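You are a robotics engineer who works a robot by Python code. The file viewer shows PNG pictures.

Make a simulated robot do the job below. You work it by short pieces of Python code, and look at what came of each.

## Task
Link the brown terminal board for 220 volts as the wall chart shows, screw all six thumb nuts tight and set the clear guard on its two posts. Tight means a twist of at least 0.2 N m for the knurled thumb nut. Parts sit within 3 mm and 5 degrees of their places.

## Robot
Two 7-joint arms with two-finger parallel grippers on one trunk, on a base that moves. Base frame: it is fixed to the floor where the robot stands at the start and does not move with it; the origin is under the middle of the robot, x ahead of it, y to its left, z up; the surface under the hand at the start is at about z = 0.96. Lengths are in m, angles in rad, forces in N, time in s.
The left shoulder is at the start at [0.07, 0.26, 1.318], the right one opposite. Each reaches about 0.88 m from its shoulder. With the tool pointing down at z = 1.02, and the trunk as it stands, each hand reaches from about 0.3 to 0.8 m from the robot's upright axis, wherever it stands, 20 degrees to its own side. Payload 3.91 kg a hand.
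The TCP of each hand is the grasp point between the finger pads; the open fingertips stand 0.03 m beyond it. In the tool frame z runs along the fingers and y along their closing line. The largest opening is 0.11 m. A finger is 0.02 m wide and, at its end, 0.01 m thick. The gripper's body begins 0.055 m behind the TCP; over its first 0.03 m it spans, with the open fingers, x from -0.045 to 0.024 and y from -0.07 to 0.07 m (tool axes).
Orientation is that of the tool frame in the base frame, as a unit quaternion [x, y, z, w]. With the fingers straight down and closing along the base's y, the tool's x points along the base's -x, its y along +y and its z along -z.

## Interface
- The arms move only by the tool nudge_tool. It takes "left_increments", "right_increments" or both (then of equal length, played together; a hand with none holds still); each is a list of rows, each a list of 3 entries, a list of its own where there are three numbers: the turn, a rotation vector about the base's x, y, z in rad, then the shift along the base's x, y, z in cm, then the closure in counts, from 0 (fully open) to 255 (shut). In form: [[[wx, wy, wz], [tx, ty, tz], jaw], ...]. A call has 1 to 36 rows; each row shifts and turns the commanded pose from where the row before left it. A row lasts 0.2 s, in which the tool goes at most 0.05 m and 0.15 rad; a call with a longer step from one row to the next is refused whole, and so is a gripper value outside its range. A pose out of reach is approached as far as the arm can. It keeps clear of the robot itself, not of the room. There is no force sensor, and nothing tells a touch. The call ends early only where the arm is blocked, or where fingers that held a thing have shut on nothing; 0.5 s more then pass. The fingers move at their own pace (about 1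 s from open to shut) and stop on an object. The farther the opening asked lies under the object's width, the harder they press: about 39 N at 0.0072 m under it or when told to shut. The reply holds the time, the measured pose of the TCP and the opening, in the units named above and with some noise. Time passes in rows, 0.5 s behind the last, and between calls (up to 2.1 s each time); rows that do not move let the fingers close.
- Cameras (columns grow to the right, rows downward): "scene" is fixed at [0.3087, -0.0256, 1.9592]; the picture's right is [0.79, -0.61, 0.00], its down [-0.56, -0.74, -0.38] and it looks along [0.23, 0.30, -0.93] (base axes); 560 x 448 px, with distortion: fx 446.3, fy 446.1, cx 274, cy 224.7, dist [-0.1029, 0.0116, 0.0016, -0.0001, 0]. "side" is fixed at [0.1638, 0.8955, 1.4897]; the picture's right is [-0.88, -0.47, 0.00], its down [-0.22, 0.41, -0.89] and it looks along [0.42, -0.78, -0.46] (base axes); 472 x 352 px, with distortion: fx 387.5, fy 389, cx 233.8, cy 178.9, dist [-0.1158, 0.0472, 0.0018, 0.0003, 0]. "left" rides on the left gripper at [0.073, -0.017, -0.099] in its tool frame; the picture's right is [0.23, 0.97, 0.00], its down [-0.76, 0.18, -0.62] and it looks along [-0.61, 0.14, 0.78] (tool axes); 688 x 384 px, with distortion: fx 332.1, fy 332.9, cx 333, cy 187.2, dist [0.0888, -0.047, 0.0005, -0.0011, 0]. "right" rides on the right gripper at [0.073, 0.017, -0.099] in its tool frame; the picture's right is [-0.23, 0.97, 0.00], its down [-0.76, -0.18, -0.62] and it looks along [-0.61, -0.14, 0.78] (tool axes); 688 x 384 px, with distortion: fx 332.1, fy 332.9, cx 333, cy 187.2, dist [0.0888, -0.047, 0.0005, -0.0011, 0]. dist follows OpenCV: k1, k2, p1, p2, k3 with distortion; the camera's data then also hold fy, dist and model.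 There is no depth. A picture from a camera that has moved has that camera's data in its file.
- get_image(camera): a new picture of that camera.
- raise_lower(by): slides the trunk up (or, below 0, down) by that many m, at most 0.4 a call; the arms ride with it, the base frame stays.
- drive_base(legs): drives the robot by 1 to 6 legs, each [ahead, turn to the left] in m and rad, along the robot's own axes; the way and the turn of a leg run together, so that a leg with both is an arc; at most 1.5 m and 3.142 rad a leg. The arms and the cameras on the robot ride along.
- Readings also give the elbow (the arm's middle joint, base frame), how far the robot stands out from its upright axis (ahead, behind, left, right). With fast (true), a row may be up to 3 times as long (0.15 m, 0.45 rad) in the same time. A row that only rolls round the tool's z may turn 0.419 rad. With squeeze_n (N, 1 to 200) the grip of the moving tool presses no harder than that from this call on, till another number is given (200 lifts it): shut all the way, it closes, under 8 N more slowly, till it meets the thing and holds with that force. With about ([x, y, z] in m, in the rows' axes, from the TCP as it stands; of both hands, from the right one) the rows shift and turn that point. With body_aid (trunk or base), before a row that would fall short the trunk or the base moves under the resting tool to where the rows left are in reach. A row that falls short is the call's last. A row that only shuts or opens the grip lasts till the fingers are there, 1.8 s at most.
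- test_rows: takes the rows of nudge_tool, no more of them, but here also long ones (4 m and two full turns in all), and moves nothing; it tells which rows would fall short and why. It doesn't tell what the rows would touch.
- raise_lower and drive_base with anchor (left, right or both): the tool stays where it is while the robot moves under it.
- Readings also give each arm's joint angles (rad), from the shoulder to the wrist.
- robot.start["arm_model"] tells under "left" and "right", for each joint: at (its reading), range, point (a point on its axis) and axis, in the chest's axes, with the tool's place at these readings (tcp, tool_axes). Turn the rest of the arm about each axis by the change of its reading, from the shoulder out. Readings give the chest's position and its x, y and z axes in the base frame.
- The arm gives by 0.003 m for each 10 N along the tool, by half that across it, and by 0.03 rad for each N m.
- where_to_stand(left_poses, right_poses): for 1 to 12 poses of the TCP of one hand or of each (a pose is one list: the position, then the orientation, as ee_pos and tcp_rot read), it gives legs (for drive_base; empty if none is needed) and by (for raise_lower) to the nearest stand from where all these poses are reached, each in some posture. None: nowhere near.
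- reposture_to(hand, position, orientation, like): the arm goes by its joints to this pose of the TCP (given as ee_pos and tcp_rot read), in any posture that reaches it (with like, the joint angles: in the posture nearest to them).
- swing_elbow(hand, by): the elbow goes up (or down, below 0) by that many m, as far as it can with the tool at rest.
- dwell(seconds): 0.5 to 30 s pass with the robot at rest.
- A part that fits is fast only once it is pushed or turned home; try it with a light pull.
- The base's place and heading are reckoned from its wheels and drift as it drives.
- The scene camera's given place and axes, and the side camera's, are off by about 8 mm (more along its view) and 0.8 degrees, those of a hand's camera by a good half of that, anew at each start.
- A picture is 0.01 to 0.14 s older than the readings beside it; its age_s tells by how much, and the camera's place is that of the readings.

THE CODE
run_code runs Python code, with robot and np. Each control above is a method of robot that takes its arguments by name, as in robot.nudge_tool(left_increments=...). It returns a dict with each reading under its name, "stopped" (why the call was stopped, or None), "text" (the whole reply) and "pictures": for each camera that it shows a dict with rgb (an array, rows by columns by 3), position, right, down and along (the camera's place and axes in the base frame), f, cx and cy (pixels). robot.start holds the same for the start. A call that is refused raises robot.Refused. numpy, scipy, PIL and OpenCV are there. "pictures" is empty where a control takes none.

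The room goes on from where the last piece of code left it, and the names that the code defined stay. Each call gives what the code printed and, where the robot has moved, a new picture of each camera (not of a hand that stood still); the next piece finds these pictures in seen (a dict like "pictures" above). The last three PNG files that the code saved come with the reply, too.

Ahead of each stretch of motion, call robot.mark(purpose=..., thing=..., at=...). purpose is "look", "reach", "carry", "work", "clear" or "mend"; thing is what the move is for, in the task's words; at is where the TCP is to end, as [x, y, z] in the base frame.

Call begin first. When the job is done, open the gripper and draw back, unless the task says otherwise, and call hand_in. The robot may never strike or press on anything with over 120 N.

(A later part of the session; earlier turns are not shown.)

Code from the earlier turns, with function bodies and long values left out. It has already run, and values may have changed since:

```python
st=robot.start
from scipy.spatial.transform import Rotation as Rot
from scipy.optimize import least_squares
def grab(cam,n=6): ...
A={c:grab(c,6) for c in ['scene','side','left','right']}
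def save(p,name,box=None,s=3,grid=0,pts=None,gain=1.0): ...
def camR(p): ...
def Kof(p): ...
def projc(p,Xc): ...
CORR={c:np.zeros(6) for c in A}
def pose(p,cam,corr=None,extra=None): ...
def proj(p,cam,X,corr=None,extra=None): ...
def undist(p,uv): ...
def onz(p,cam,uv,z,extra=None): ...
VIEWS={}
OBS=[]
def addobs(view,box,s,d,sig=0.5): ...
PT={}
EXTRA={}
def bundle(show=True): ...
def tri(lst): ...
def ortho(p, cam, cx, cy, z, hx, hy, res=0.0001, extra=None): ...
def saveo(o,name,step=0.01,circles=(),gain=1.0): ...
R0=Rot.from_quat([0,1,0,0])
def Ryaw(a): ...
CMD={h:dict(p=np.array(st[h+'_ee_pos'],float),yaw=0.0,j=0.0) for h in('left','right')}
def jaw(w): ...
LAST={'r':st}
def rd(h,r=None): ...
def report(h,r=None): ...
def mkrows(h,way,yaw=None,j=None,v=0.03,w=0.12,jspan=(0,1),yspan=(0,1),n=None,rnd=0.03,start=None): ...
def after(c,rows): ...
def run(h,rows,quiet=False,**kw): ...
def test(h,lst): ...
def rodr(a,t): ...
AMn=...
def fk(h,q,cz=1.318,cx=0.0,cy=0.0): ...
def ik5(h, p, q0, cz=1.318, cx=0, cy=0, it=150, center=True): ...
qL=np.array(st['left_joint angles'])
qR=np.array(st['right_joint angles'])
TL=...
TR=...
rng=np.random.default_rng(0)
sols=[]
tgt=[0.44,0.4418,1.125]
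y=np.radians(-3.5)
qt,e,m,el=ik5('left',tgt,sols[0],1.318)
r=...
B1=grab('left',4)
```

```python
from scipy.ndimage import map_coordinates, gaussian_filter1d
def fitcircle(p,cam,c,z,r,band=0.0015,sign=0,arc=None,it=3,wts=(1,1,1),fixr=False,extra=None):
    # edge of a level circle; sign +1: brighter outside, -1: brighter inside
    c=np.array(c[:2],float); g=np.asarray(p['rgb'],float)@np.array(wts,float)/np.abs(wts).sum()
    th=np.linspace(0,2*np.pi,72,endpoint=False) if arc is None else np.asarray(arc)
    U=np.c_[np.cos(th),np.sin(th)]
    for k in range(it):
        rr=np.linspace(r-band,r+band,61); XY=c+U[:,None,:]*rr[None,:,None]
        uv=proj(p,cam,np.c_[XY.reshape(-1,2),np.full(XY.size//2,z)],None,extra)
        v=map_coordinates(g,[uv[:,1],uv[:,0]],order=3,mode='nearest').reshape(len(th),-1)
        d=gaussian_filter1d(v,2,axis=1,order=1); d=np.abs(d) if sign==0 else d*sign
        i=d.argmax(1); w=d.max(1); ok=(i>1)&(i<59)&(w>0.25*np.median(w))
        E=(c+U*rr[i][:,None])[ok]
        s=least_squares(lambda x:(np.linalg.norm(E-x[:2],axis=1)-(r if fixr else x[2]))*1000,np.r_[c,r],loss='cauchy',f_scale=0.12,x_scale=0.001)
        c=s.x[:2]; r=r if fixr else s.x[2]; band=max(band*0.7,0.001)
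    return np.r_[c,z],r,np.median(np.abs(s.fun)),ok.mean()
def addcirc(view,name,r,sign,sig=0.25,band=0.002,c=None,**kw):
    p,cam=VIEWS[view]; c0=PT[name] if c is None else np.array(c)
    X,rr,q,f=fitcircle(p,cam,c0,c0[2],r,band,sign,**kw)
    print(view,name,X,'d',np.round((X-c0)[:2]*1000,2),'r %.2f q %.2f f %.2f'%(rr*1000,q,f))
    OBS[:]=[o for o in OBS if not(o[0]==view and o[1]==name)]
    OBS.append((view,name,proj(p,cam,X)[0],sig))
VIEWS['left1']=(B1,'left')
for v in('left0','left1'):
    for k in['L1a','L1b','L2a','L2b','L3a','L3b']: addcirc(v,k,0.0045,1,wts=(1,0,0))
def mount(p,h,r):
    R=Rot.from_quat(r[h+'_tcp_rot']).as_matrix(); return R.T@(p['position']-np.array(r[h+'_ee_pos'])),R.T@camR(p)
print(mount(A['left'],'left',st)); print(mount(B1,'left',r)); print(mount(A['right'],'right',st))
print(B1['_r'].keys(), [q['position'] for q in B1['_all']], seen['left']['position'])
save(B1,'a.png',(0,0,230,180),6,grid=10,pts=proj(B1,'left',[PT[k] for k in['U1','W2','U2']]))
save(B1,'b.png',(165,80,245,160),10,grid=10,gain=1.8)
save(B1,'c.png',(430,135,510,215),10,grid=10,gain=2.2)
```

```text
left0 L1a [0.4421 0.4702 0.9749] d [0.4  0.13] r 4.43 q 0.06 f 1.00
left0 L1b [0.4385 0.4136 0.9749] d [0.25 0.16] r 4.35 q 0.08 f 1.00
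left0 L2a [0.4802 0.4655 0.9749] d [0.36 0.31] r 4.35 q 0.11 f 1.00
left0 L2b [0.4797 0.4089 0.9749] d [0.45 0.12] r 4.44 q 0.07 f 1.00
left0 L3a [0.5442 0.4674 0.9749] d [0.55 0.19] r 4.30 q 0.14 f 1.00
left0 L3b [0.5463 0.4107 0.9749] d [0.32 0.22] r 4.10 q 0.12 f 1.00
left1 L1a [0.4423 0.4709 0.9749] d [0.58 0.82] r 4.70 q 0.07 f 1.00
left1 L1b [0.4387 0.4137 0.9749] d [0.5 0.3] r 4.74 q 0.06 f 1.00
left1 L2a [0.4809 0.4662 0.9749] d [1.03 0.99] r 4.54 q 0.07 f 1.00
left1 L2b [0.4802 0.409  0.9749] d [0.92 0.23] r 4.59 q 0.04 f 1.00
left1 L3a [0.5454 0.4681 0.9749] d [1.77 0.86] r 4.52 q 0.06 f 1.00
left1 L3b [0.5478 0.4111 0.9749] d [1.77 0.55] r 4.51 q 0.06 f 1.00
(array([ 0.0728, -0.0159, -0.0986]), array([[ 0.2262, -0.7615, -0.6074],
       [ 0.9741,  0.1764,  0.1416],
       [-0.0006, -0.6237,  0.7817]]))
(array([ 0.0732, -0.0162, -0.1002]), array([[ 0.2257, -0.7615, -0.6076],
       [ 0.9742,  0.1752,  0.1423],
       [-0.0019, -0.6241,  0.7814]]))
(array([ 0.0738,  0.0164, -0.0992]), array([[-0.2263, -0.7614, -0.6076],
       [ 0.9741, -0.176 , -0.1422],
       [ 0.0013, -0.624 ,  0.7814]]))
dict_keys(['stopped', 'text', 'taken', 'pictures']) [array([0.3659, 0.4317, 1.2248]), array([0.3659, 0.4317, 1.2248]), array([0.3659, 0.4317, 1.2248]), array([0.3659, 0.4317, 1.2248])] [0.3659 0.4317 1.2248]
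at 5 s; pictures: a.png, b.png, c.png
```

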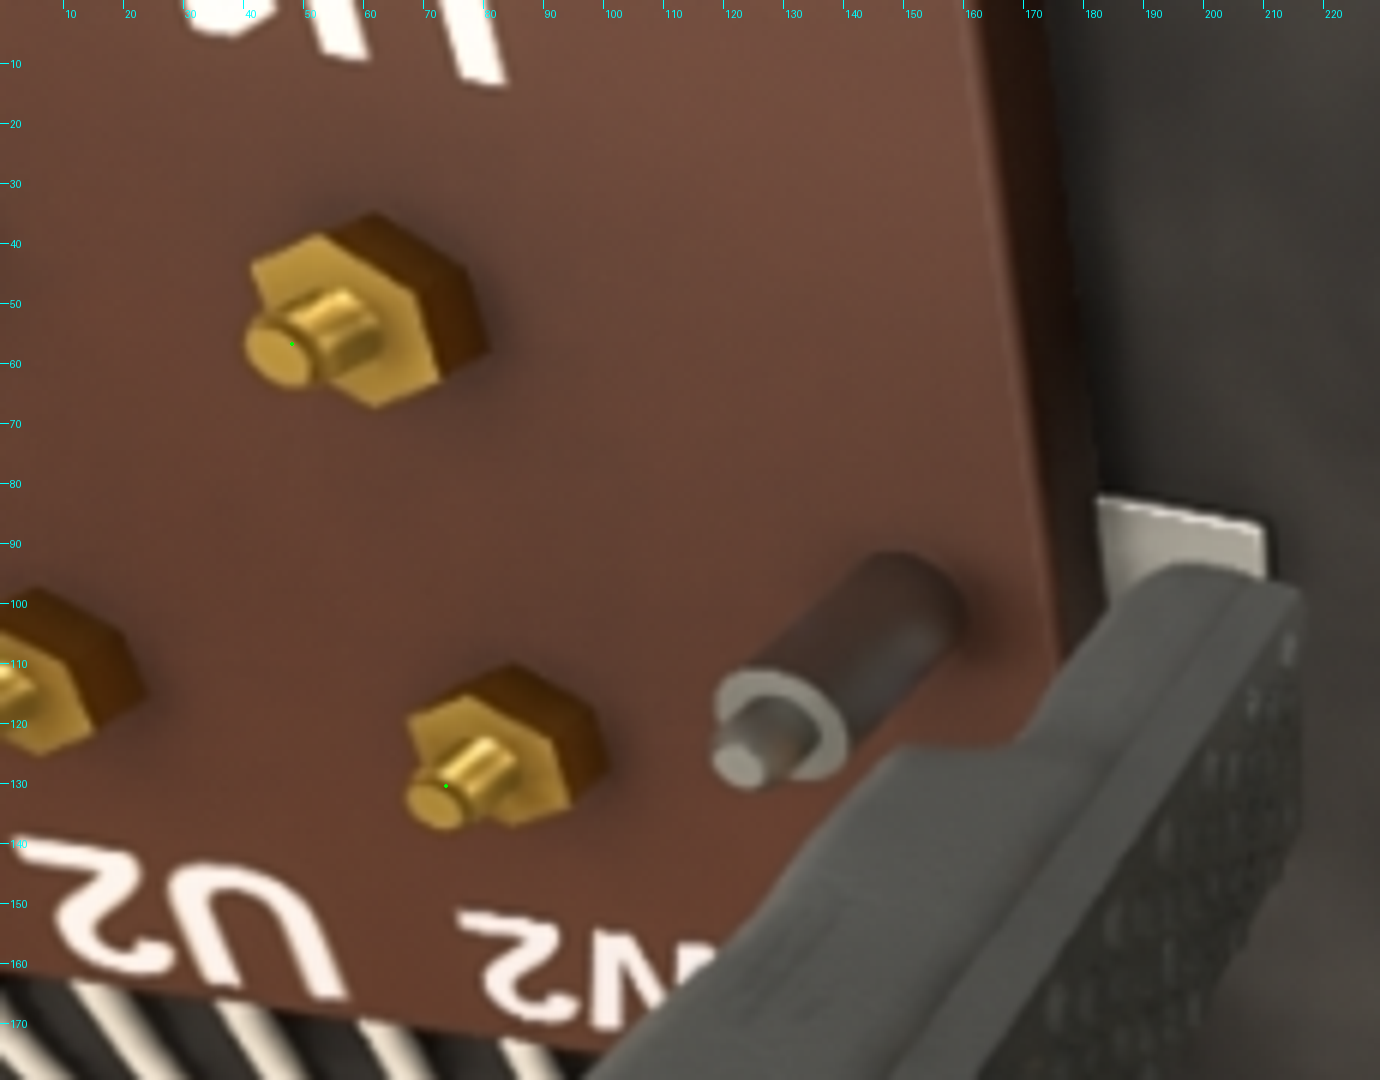

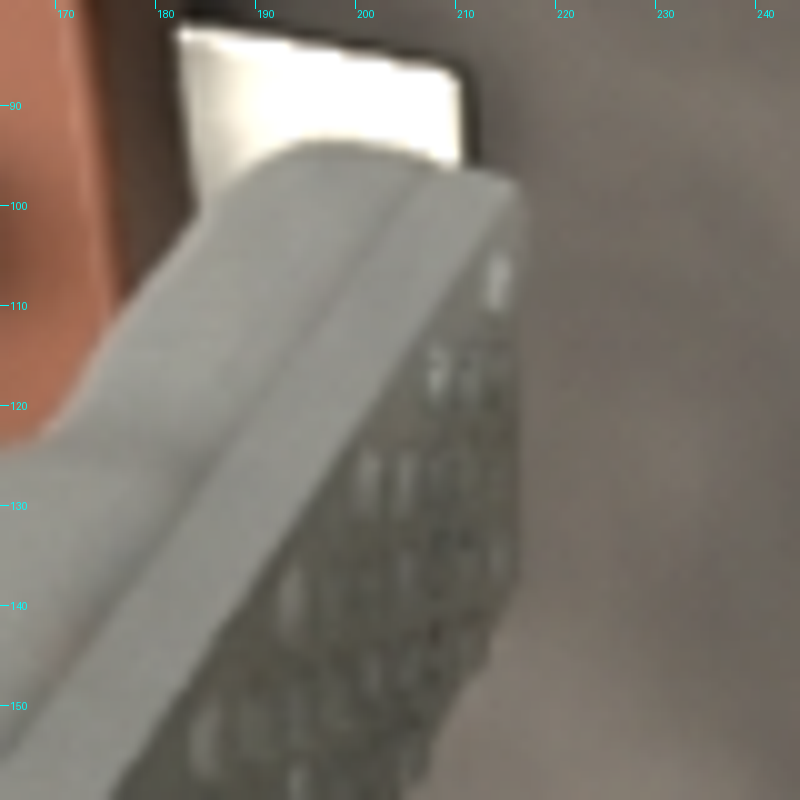

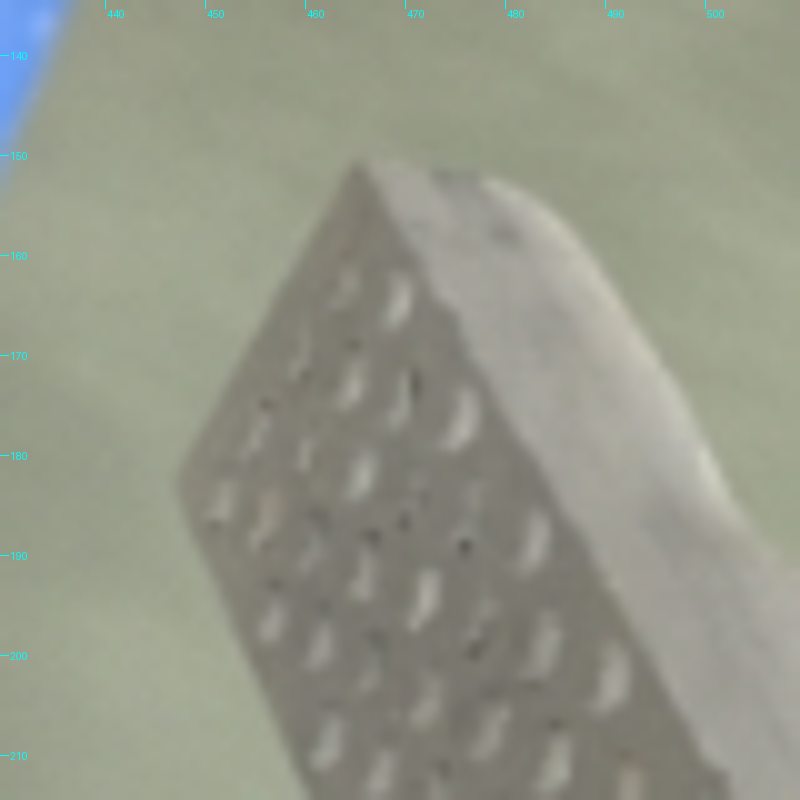

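```python
def orth(M):
    U,_,Vt=np.linalg.svd(M); return U@Vt
MT={'left':(np.array([0.0732,-0.017,-0.0992]),orth(np.array([[0.2262,0.9741,0],[-0.7615,0.1768,-0.6236],[-0.6075,0.1411,0.7817]]).T)),
    'right':(np.array([0.0732,0.017,-0.0992]),orth(np.array([[-0.2262,0.9741,0],[-0.7615,-0.1768,-0.6236],[-0.6075,-0.1411,0.7817]]).T))}
def toolcam(p,h):
    q=dict(p); t,R=MT[h]; q.update(position=t,right=R[:,0],down=R[:,1],along=R[:,2]); return q
def toolpose(p,h):
    t,R=MT[h]; Rt=camR(p)@R.T; return np.array(p['position'])-Rt@t,Rt
for p,h in((A['left'],'left'),(B1,'left'),(A['right'],'right')):
    tp,Rt=toolpose(p,h); print(tp,(Rot.from_matrix(Rt)*R0.inv()).as_rotvec())
FO={'left':[((0.01,-0.055,0.03),(216.6,98.0)),((-0.01,-0.055,0.03),(216.7,137.7)),((0.01,0.055,0.03),(465.3,150.0)),((-0.01,0.055,0.03),(446.8,182.7))],'right':[]}
print(onz(toolcam(B1,'left'),'left',[f[1] for f in FO['left']],0.03))
addobs('left1',(0,0),6,dict(U1=(278,356),W2=(436,805),pL=(738,766)))
addobs('side0',(180,140),9,dict(pL=(421,778)),0.8)
addobs('scene0',(165,145),8,dict(pL=(646,655)),0.6)
for v,k in(('left0','nA'),('left0','nB'),('left0','nC'),('left1','nB'),('right0','nE'),('right0','nF')): addcirc(v,k,0.0137,-1,wts=(1,1,0),band=0.003)
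bundle()
print(onz(toolcam(B1,'left'),'left',[f[1] for f in FO['left']],0.03))
save(A['right'],'b.png',(180,135,260,215),10,grid=10,gain=1.5)
save(A['right'],'c.png',(450,80,530,160),10,grid=10,gain=1.5)
```

```text
[0.3587 0.4406 1.2868] [-0.0014  0.0001  0.    ]
[0.44   0.4436 1.1255] [-0.0061 -0.0002 -0.0605]
[0.4547 0.0376 1.2439] [ 0.0006 -0.0001 -0.0001]
[[ 0.0071 -0.0514  0.03  ]
 [-0.0121 -0.0512  0.03  ]
 [ 0.0073  0.0613  0.03  ]
 [-0.0123  0.0613  0.03  ]]
left0 nA [0.3888 0.4097 0.9702] d [0.17 0.05] r 13.15 q 0.14 f 1.00
left0 nB [0.6012 0.4242 0.9702] d [0.62 0.47] r 13.40 q 0.16 f 1.00
left0 nC [0.6643 0.4278 0.9702] d [0.62 0.44] r 13.48 q 0.07 f 1.00
left1 nB [0.6027 0.4245 0.9702] d [2.12 0.78] r 13.50 q 0.11 f 1.00
right0 nE [ 0.7479 -0.0279  0.9702] d [0.41 0.15] r 13.52 q 0.10 f 1.00
right0 nF [ 0.7435 -0.0888  0.9702] d [0.8  0.06] r 13.41 q 0.13 f 1.00
scene [-0.004   0.0121  0.0053 -0.0012 -0.0081  0.0097] sd [0.0055 0.0056 0.0038 0.0057 0.0058 0.0042]
side [-0.0042 -0.0009 -0.0043 -0.003   0.0028  0.0053] sd [0.0027 0.0038 0.0033 0.0038 0.0035 0.0042]
left [ 0.001   0.0009  0.0002 -0.0018  0.0005 -0.0036] sd [0.0034 0.0035 0.0035 0.0027 0.0026 0.0027]
right [ 0.0042  0.001  -0.0026  0.0007 -0.0009  0.0006] sd [0.0046 0.0043 0.0037 0.0027 0.0027 0.0026]
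scene0 rms 0.19 [] None
side0 rms 0.22 [] None
left0 rms 0.28 [('W2', array([-0.8,  1.4]))] [-0.0005 -0.      0.0011 -0.      0.0001  0.0003]
right0 rms 0.08 [] [ 0.      0.0003  0.0002 -0.      0.     -0.    ]
left1 rms 0.15 [] [ 0.0005  0.0001 -0.001  -0.     -0.0002 -0.0002]
nA [0.3886 0.4084 0.9748] [0.0027 0.0027 0.0033]
nB [0.5987 0.4229 0.9748] [0.0031 0.0028 0.0033]
nC [0.6614 0.4266 0.9748] [0.0033 0.0029 0.0033]
L1a [0.4412 0.4684 0.9794] [0.0028 0.0027 0.0033]
L1b [0.4377 0.4123 0.9795] [0.0027 0.0027 0.0033]
L2a [0.479  0.4638 0.9794] [0.0028 0.0028 0.0033]
L2b [0.4784 0.4077 0.9795] [0.0028 0.0027 0.0033]
L3a [0.5423 0.4656 0.9795] [0.0029 0.0028 0.0033]
L3b [0.5447 0.4096 0.9794] [0.0029 0.0027 0.0033]
cNL [0.4132 0.3265 0.9801] [0.0027 0.0026 0.0033]
cFL [0.5813 0.3248 0.9801] [0.003  0.0027 0.0033]
tabL [0.4979 0.3381 0.9656] [0.0029 0.0027 0.0035]
U1 [0.4691 0.2572 1.0007] [0.0027 0.0026 0.0031]
W2 [0.5246 0.257  1.0007] [0.0028 0.0026 0.0031]
V1 [0.4681 0.2011 1.0007] [0.0027 0.0026 0.0031]
U2 [0.5239 0.2008 1.0007] [0.0028 0.0026 0.0031]
rNL [0.4192 0.4873 0.9643] [0.0028 0.0028 0.0034]
rNR [0.4189 0.3973 0.9643] [0.0028 0.0027 0.0034]
rFL [0.5599 0.4859 0.9643] [0.0031 0.0029 0.0034]
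nD [ 0.3929 -0.0196  0.9747] [0.003  0.0032 0.0033]
nE [ 0.7449 -0.0248  0.9747] [0.0039 0.0033 0.0033]
nF [ 0.7405 -0.0851  0.9747] [0.004  0.0035 0.0033]
gF [ 0.6846 -0.0538  0.9629] [0.0037 0.0034 0.0035]
gFL [ 0.6988 -0.0097  0.9628] [0.0037 0.0033 0.0035]
gFR [ 0.6962 -0.0983  0.9629] [0.0039 0.0036 0.0035]
knob [ 0.5764 -0.0501  0.9865] [0.0034 0.0033 0.0039]
gNR [ 0.4567 -0.0915  0.9629] [0.003  0.0034 0.0035]
gNL [ 0.4592 -0.002   0.9629] [0.0029 0.003  0.0035]
gN [ 0.4707 -0.0476  0.9629] [0.003  0.0031 0.0035]
cFR [0.5786 0.0772 0.9801] [0.003  0.0028 0.0033]
V2 [0.5238 0.1452 1.0007] [0.0028 0.0026 0.0031]
W1 [0.4683 0.1454 1.0007] [0.0027 0.0026 0.0031]
pR [0.4953 0.0949 1.0238] [0.0028 0.0027 0.0032]
pL [0.4976 0.3079 1.0238] [0.0028 0.0026 0.0032]
[[ 0.007  -0.0529  0.03  ]
 [-0.0122 -0.0527  0.03  ]
 [ 0.0072  0.0594  0.03  ]
 [-0.0124  0.0595  0.03  ]]
at 5 s; pictures: b.png, c.png
```

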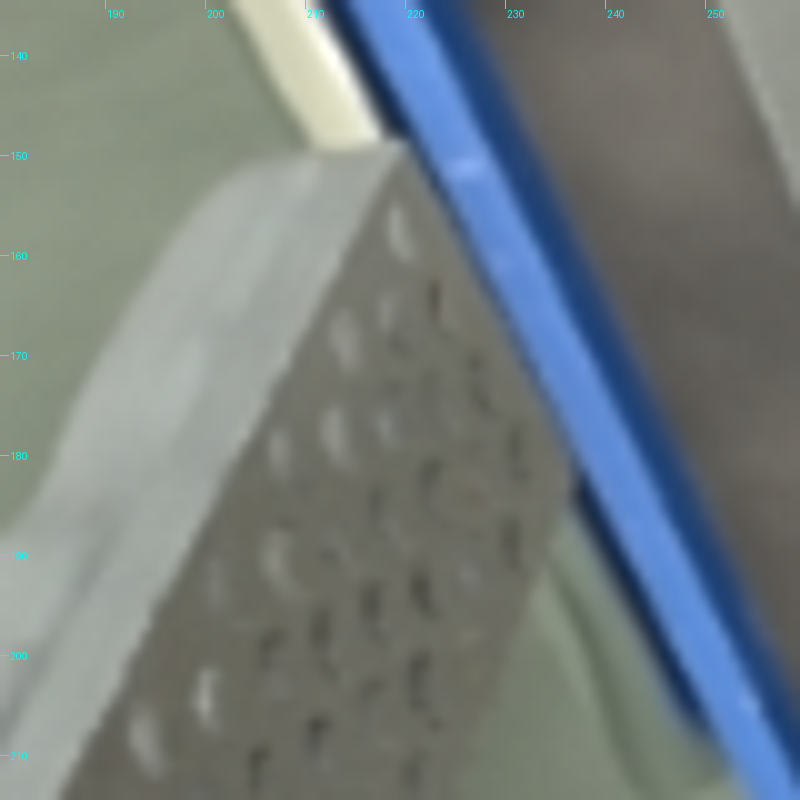

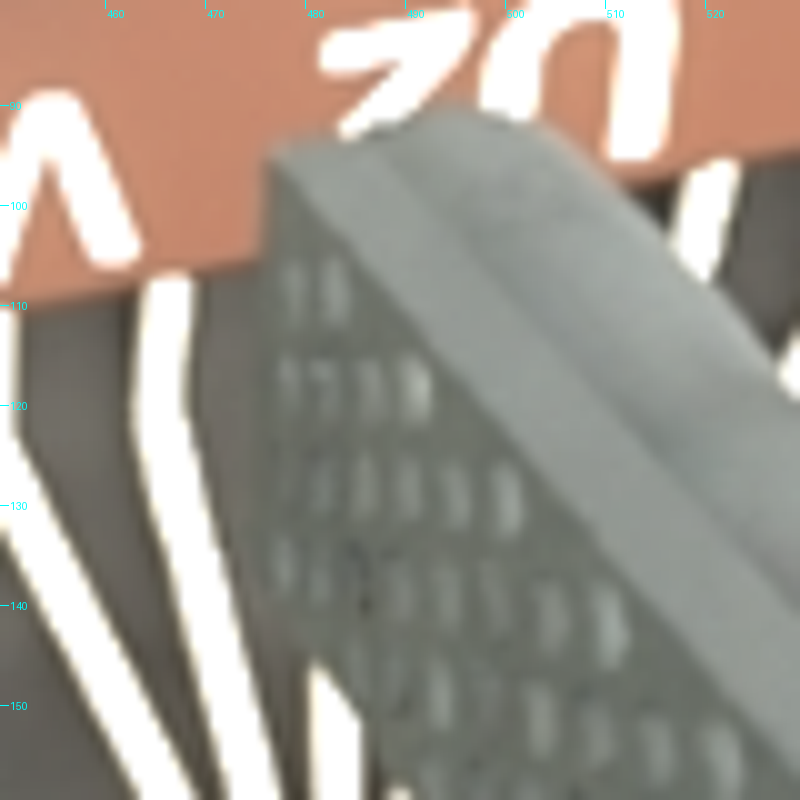

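```python
FO['right']=[((0.01,-0.055,0.03),(219.8,148.6)),((-0.01,-0.055,0.03),(237.5,181.6)),((0.01,0.055,0.03),(475.9,94.5)),((-0.01,0.055,0.03),(474.9,137.0))]
FD=np.array([0.0097,0.055,0.03])
def fuse(p,h,r):
    tp,Rt=toolpose(p,h); Rr=Rot.from_quat(r[h+'_tcp_rot'])
    tp=(tp+np.array(r[h+'_ee_pos']))/2; Rt=(Rot.from_rotvec(0.35*(Rr*Rot.from_matrix(Rt).inv()).as_rotvec())).as_matrix()@Rt
    t,R=MT[h]; Rc=Rt@R; q=dict(p); q.update(position=tp+Rt@t,right=Rc[:,0],down=Rc[:,1],along=Rc[:,2],raw=toolpose(p,h)); q.pop('_all',None); q.pop('_r',None); return q
VIEWS['left0']=(fuse(A['left'],'left',st),'left'); VIEWS['right0']=(fuse(A['right'],'right',st),'right'); VIEWS['left1']=(fuse(B1,'left',r),'left')
GROUPS=[['U1','V1','W1','W2','U2','V2'],['nA','nB','nC','nD','nE','nF'],['L1a','L1b','L2a','L2b','L3a','L3b'],['cNL','cFL','cFR','cNR'],['gN','gF','gNR','gNL','gFL','gFR'],['rNL','rNR','rFL'],['pL','pR']]
def bundle(show=True,only=None):
    global FD
    cams=['scene','side','left','right']; cnt={}
    for v,k,uv,s in OBS: cnt.setdefault(k,set()).add(v)
    names=[k for k in cnt if len(cnt[k])>=2]
    hv=[v for v in VIEWS if VIEWS[v][1] in('left','right')]; X0=[]
    for k in names:
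        if k in PT: X0.append(PT[k])
        else:
            v,_,uv,_=[o for o in OBS if o[1]==k][0]; X0.append(onz(*VIEWS[v],uv,0.98)[0])
    x0=np.r_[np.concatenate([CORR[c] for c in cams]),FD,np.zeros(6*len(hv)),np.ravel(X0)]
    idx={k:i for i,k in enumerate(names)}
    byv={v:[o for o in OBS if o[0]==v and o[1] in idx] for v in VIEWS}
    pre={v:([idx[o[1]] for o in os_],np.array([o[2] for o in os_]),np.array([o[3] for o in os_])[:,None]) for v,os_ in byv.items() if os_}
    tc={h:toolcam(A[h],h) for h in FO}
    def unpack(x): return {c:x[6*i:6*i+6] for i,c in enumerate(cams)},{v:x[27+6*i:33+6*i] for i,v in enumerate(hv)},x[27+6*len(hv):].reshape(-1,3),x[24:27]
    def res(x,det=False):
        C,E,X,fd=unpack(x); r=[]; D={}
        for v,(ii,uv,sg) in pre.items():
            p,c=VIEWS[v]; e=proj(p,c,X[ii],C[c],E.get(v))-uv; D[v]=(byv[v],e); r.append((e/sg).ravel())
        for h in FO:
            e=proj(tc[h],h,np.sign([f[0] for f in FO[h]])*fd,C[h])-np.array([f[1] for f in FO[h]]); r.append(e.ravel()/0.4)
            if det: print('fingers',h,np.round(e.ravel(),1))
        r.append((fd-[0.01,0.055,0.03])/[0.0005,0.0003,0.0005])
        for c in cams:
            h=c in('left','right'); r.append(C[c][:3]/(0.006 if h else 0.012)); r.append(C[c][3:]/(0.004 if h else 0.009))
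        for v in hv: r.append(E[v][:3]/0.001); r.append(E[v][3:]/0.0004)
        for g in GROUPS:
            z=X[[idx[k] for k in g if k in idx],2]
            if len(z)>1: r.append((z-z.mean())/0.0001)
        return D if det else np.concatenate(r)
    s=least_squares(res,x0,loss='soft_l1',f_scale=2,x_scale=0.001,max_nfev=25)
    C,E,X,FD=unpack(s.x); CORR.update(C); EXTRA.update(E)
    cov=np.linalg.inv(s.jac.T@s.jac); sd=unpack(np.sqrt(np.diag(cov)))
    for k in names: PT[k]=X[idx[k]]
    if show:
        for c in cams: print(c,C[c],'sd',sd[0][c])
        print('FD',FD)
        for v,(os_,e) in res(s.x,True).items(): print(v,'rms %.2f'%np.sqrt((e**2).mean()),[(o[1],np.round(ee,1)) for o,ee in zip(os_,e) if np.abs(ee).max()>1.0], E.get(v))
        for k in names:
            if only is None or k in only: print(k,PT[k],sd[2][idx[k]])
bundle()
```

```text
scene [-0.0082  0.0145  0.007  -0.0014 -0.0074  0.0055] sd [0.0052 0.0054 0.0023 0.0056 0.0055 0.0029]
side [-0.0034  0.0012 -0.0041 -0.0017  0.0043  0.0061] sd [0.0026 0.0027 0.0027 0.0024 0.0026 0.0029]
left [ 0.0015 -0.0016  0.0004 -0.004  -0.0023 -0.0028] sd [0.0028 0.0024 0.0015 0.0004 0.0005 0.0009]
right [ 0.0065 -0.0031 -0.0029 -0.0048 -0.0013  0.0004] sd [0.0035 0.0033 0.0015 0.0006 0.0006 0.0009]
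FD [0.0096 0.055  0.03  ]
fingers left [ 0.2 -0.2 -0.2  0.4  0.  -0.  -0.1 -0.1]
fingers right [ 0.1 -0.2 -0.2  0.3  0.4  0.4 -0.4 -0.5]
scene0 rms 0.19 [] None
side0 rms 0.21 [] None
left0 rms 0.29 [('W2', array([-0.8,  1.4]))] [ 0.      0.0002  0.0008 -0.0002  0.0002  0.0003]
right0 rms 0.08 [] [ 0.0001  0.0001  0.0002  0.      0.0001 -0.0001]
left1 rms 0.18 [] [ 0.     -0.0001 -0.0009  0.0001 -0.0003 -0.0002]
nA [0.3874 0.4045 0.971 ] [0.0008 0.0006 0.0018]
nB [0.5983 0.4187 0.971 ] [0.0014 0.0007 0.0018]
nC [0.6614 0.4222 0.971 ] [0.0016 0.0008 0.0018]
L1a [0.4403 0.4646 0.9756] [0.0008 0.0006 0.0017]
L1b [0.4367 0.4083 0.9756] [0.0008 0.0005 0.0017]
L2a [0.4782 0.4599 0.9756] [0.001  0.0007 0.0017]
L2b [0.4776 0.4036 0.9756] [0.001  0.0005 0.0017]
L3a [0.5418 0.4617 0.9756] [0.0012 0.0007 0.0017]
L3b [0.5441 0.4055 0.9756] [0.0012 0.0006 0.0017]
cNL [0.4119 0.3223 0.9765] [0.0009 0.0007 0.0018]
cFL [0.5807 0.3202 0.9765] [0.0013 0.0008 0.0018]
tabL [0.497  0.3337 0.9619] [0.0013 0.0008 0.0022]
U1 [0.468  0.2525 0.9973] [0.0009 0.0007 0.0015]
W2 [0.5236 0.2523 0.9973] [0.001  0.0007 0.0015]
V1 [0.4668 0.1962 0.9973] [0.001  0.0008 0.0015]
U2 [0.5229 0.1958 0.9973] [0.0011 0.0007 0.0015]
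rNL [0.4182 0.4836 0.9604] [0.001  0.0009 0.0019]
rNR [0.4178 0.3932 0.9604] [0.001  0.0007 0.0019]
rFL [0.5596 0.4819 0.9604] [0.0014 0.001  0.0019]
nD [ 0.3908 -0.0259  0.971 ] [0.0013 0.0017 0.0018]
nE [ 0.745 -0.032  0.971] [0.0022 0.0015 0.0018]
nF [ 0.7405 -0.0928  0.971 ] [0.0023 0.0018 0.0018]
gF [ 0.6842 -0.0611  0.9591] [0.0021 0.0016 0.002 ]
gFL [ 0.6985 -0.0167  0.9591] [0.0021 0.0015 0.002 ]
gFR [ 0.6959 -0.106   0.9591] [0.0022 0.0019 0.002 ]
knob [ 0.5755 -0.0572  0.9828] [0.0018 0.0016 0.0027]
gNR [ 0.4547 -0.0989  0.9591] [0.0011 0.0015 0.002 ]
gNL [ 0.4574 -0.0085  0.9591] [0.0011 0.0011 0.002 ]
gN [ 0.4689 -0.0546  0.9591] [0.0011 0.0013 0.002 ]
cFR [0.5778 0.0712 0.9765] [0.0014 0.001  0.0018]
V2 [0.5227 0.1399 0.9973] [0.0011 0.0008 0.0015]
W1 [0.4669 0.1403 0.9974] [0.001  0.0007 0.0015]
pR [0.494  0.0893 1.0205] [0.001  0.0008 0.0017]
pL [0.4967 0.3036 1.0205] [0.0011 0.0008 0.0017]
at 5 s; pictures: none, as the robot has not moved
```

```python
def look(h,name,n=3):
    p=grab(h,n); VIEWS[name]=(fuse(p,h,LAST['r']),h)
    tp,Rt=toolpose(p,h); print(name,'cam tcp err',np.round((tp-CMD[h]['p'])*1000,1),(Rot.from_matrix(Rt)*Ryaw(CMD[h]['yaw']).inv()).as_rotvec()); return VIEWS[name][0]
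def linkpose(L):
    a,b=PT[L+'a'],PT[L+'b']; d=a-b; return (a+b)/2,np.arctan2(-d[0],d[1])
c,y=linkpose('L1')
robot.mark(purpose='reach',thing='first link',at=[c[0],c[1],1.0])
run('left',mkrows('left',[(c[0],c[1],1.018)],yaw=y,j=jaw(0.094)))
B2=look('left','left2')
for k in['L1a','L1b','L2a','L2b']: addcirc('left2',k,0.0045,1,wts=(1,0,0))
save(B2,'a.png',(130,30,560,290),3.3,grid=20)
```

```text
left t 6.8 pos [0.4381 0.4372 1.0164] err mm [-0.4  0.7 -1.6] yaw -0.063 roterr [0.     0.     0.0012] w 0.0929 q [1.941, 1.049, -2.253, 1.972, -1.173, 0.031, 2.377] chestz 1.3176 
left2 cam tcp err [-0.4  2.1 -1.2] [0.0002 0.0014 0.0031]
left2 L1a [0.4399 0.4651 0.9756] d [-0.34  0.52] r 4.53 q 0.10 f 1.00
left2 L1b [0.4364 0.4092 0.9756] d [-0.31  0.82] r 4.52 q 0.08 f 1.00
left2 L2a [0.4776 0.4604 0.9756] d [-0.6  0.5] r 4.54 q 0.09 f 1.00
left2 L2b [0.477  0.4044 0.9756] d [-0.59  0.81] r 4.60 q 0.10 f 1.00
at 7 s; pictures: scene, left, side, a.png
```

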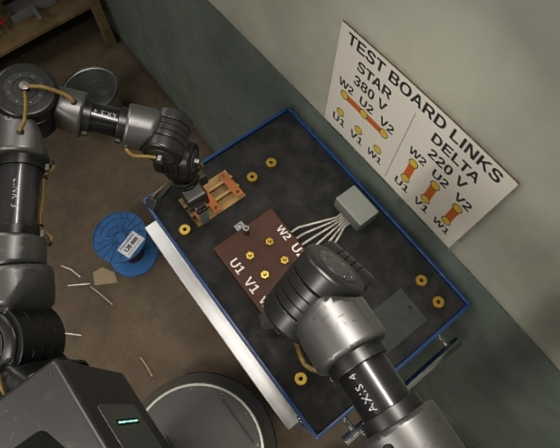

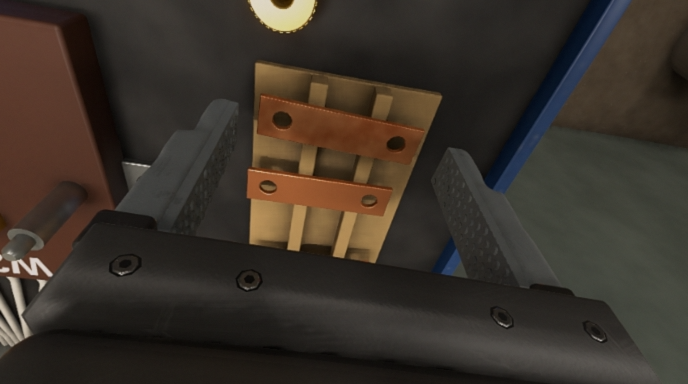

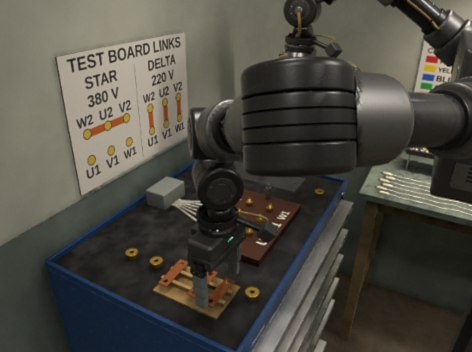

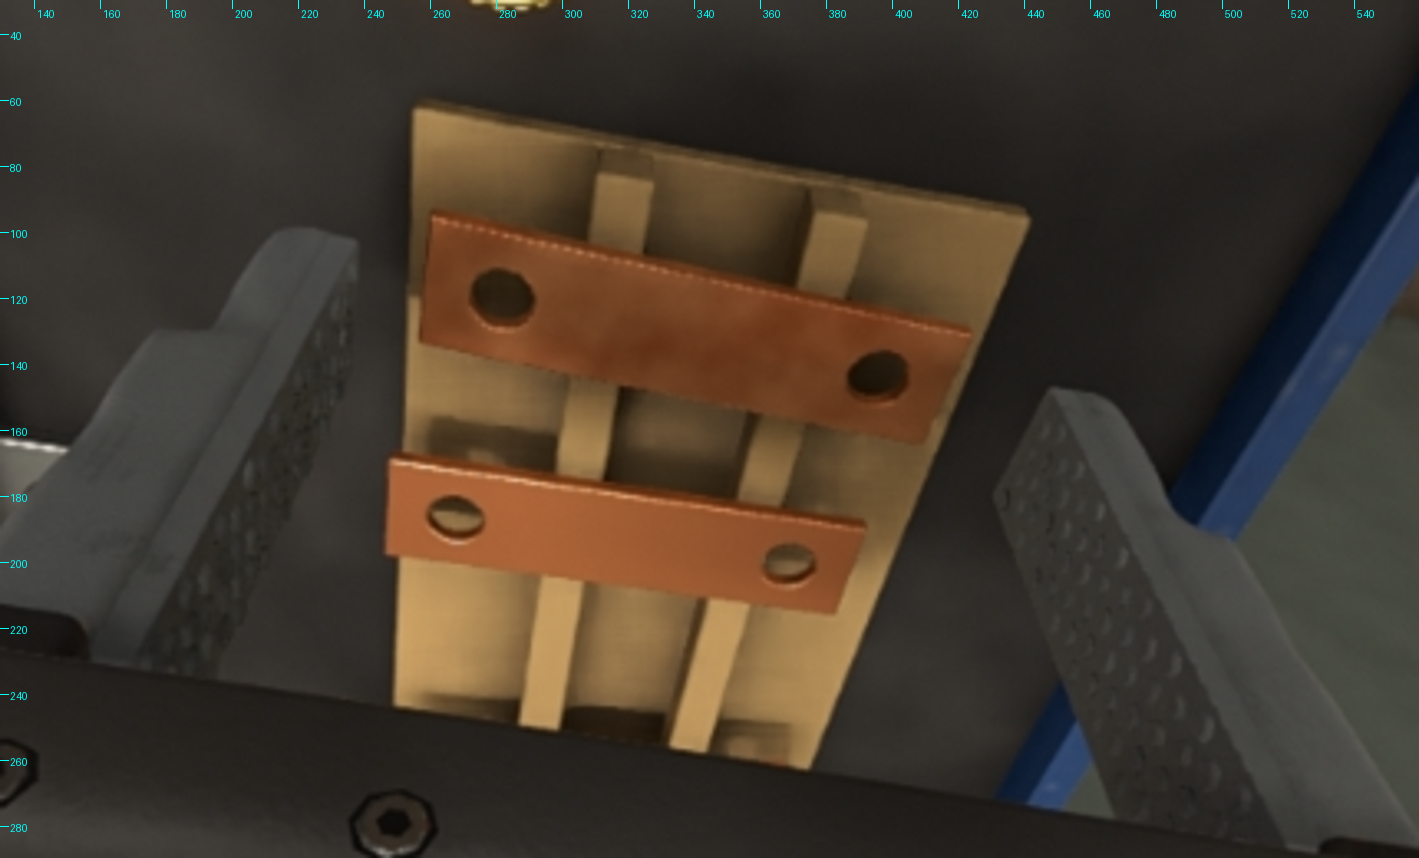

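```python
addobs('left2',(130,30),3.3,dict(rNR=(414,108),rNL=(1029,218)),0.6)
bundle(only=['L1a','L1b','U1','W2'])
def truetcp(view):
    p,h=VIEWS[view]; tp,Rt=toolpose(p,h); e=EXTRA.get(view,np.zeros(6)); Re=Rot.from_rotvec(e[:3]).as_matrix()
    return p['position']+e[3:]+Re@(tp-p['position']),Re@Rt
off=truetcp('left2')[0]-CMD['left']['p']; print('off',off)
c,y=linkpose('L1'); g=np.array([c[0],c[1],c[2]-0.0058+0.03])-off; print(g,y)
run('left',mkrows('left',[g],yaw=y-0.002,v=0.008))
run('left',[[[0,0,0],[0,0,0],255],[[0,0,0],[0,0,0],255]],squeeze_n=25)
B3=look('left','left3')
save(B3,'a.png',(130,30,560,290),3.3,grid=20)
```

```text
scene [-0.0078  0.0159  0.0069 -0.0025 -0.0071  0.0043] sd [0.0052 0.0052 0.0023 0.0055 0.0055 0.0027]
side [-0.0037  0.0013 -0.004  -0.0023  0.0047  0.0044] sd [0.0026 0.0026 0.0027 0.0024 0.0025 0.0024]
left [ 0.0013 -0.      0.0008 -0.0043 -0.0024 -0.0028] sd [0.0022 0.0021 0.0014 0.0004 0.0005 0.0009]
right [ 0.0062 -0.0041 -0.0029 -0.0047 -0.0013  0.0004] sd [0.0032 0.003  0.0014 0.0005 0.0006 0.0009]
FD [0.0096 0.055  0.03  ]
fingers left [ 0.3 -0.2 -0.2  0.4  0.  -0.1 -0.1 -0.1]
fingers right [ 0.  -0.2 -0.2  0.3  0.4  0.3 -0.4 -0.5]
scene0 rms 0.19 [] None
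side0 rms 0.22 [] None
left0 rms 0.30 [('W2', array([-0.8,  1.4]))] [-0.      0.0001  0.0007 -0.0002  0.0003  0.0003]
right0 rms 0.08 [] [ 0.0001  0.0001  0.0002  0.0001  0.0001 -0.0001]
left1 rms 0.18 [] [ 0.0004 -0.     -0.0008  0.0001 -0.0001 -0.0003]
left2 rms 0.09 [] [-0.0002 -0.0001 -0.     -0.     -0.0002  0.0001]
L1a [0.4406 0.4652 0.9744] [0.0006 0.0004 0.0012]
L1b [0.4371 0.4088 0.9744] [0.0006 0.0003 0.0012]
U1 [0.4684 0.2526 0.9964] [0.0008 0.0006 0.0012]
W2 [0.5241 0.2525 0.9964] [0.0009 0.0006 0.0012]
off [-0.0004  0.0012 -0.0013]
[0.4393 0.4358 0.9999] -0.06304903032268076
left t 7.8 pos [0.4393 0.4354 1.0005] err mm [ 0.  -0.4  0.6] yaw -0.065 roterr [0.     0.     0.0031] w 0.0929 q [1.838, 1.056, -2.176, 1.946, -1.178, -0.01, 2.356] chestz 1.319 
left t 9.2 pos [0.4391 0.4352 1.0005] err mm [-0.2 -0.6  0.6] yaw -0.065 roterr [-0.0019  0.0021  0.0031] w 0.0772 q [1.838, 1.058, -2.176, 1.948, -1.18, -0.01, 2.358] chestz 1.319 
left3 cam tcp err [-1.   0.3 -0.7] [-0.0015  0.0032  0.0052]
at 9 s; pictures: scene, left, side, a.png
```

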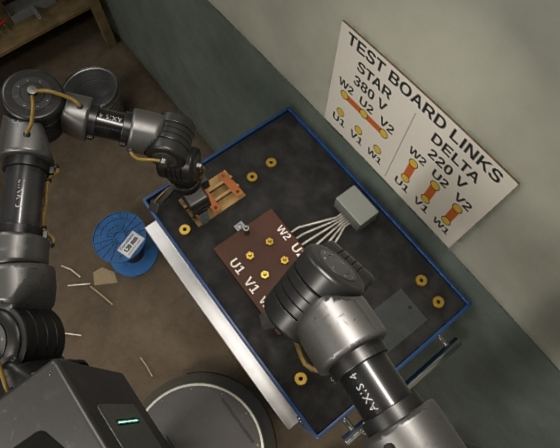

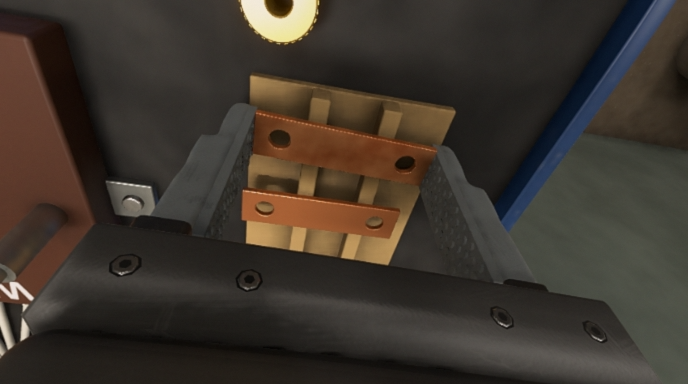

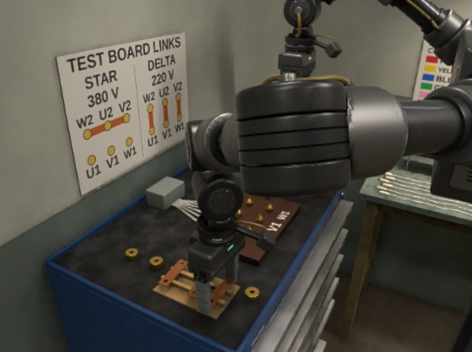

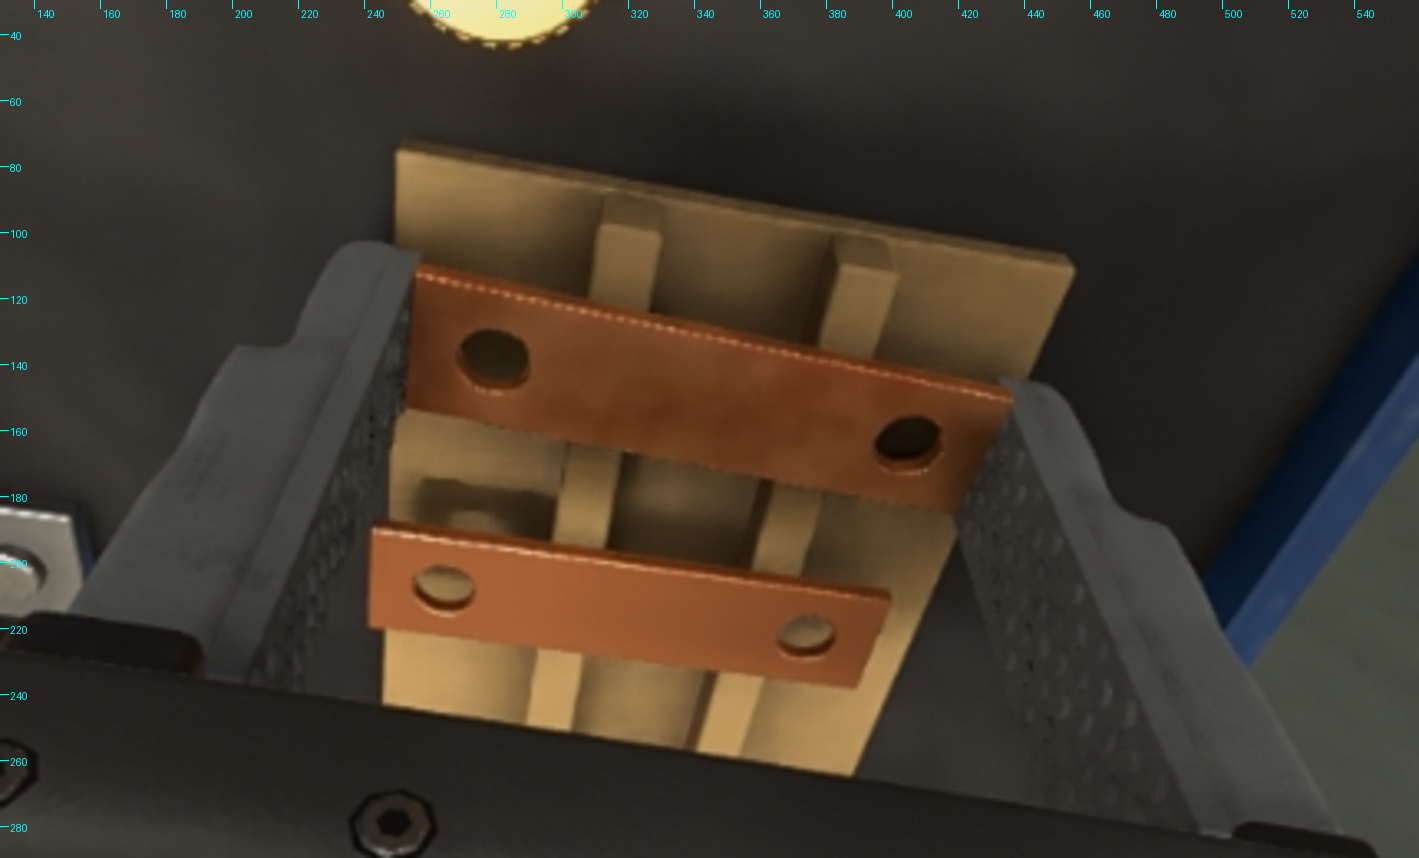

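```python
for k in['L2a','L2b']: addcirc('left3',k,0.0045,1,wts=(1,0,0))
c=(PT['U1']+PT['W2'])/2; YB=np.radians(-0.7); p=CMD['left']['p']
robot.mark(purpose='carry',thing='first link onto studs U1 and W2',at=[c[0],c[1],1.012])
run('left',mkrows('left',[(p[0],p[1],1.085),(c[0],c[1],1.085),(c[0],c[1],1.06)],yaw=-np.pi/2+YB,yspan=(0.1,0.92),w=0.14,rnd=0.04))
B4=look('left','left4')
ST=['U1','V1','W1','W2','U2','V2']
save(B4,'a.png',(180,0,500,270),4.3,grid=20,pts=proj(B4,'left',[PT[k] for k in ST+['pL']]))
```

```text
left3 L2a [0.4796 0.46   0.9744] d [ 0.89 -0.55] r 4.70 q 0.11 f 1.00
left3 L2b [0.4789 0.403  0.9744] d [ 0.84 -1.07] r 4.68 q 0.06 f 1.00
left t 13.3 pos [0.4965 0.2511 1.0606] err mm [ 0.3 -1.4  0.6] yaw -1.583 roterr [ 0.0042 -0.0014  0.0009] w 0.0772 q [1.908, 0.576, -2.089, 1.934, -1.168, 0.148, 1.302] chestz 1.3185 
left4 cam tcp err [0.5 0.8 0.3] [ 0.0031 -0.0002  0.0016]
at 13 s; pictures: scene, left, side, a.png
```

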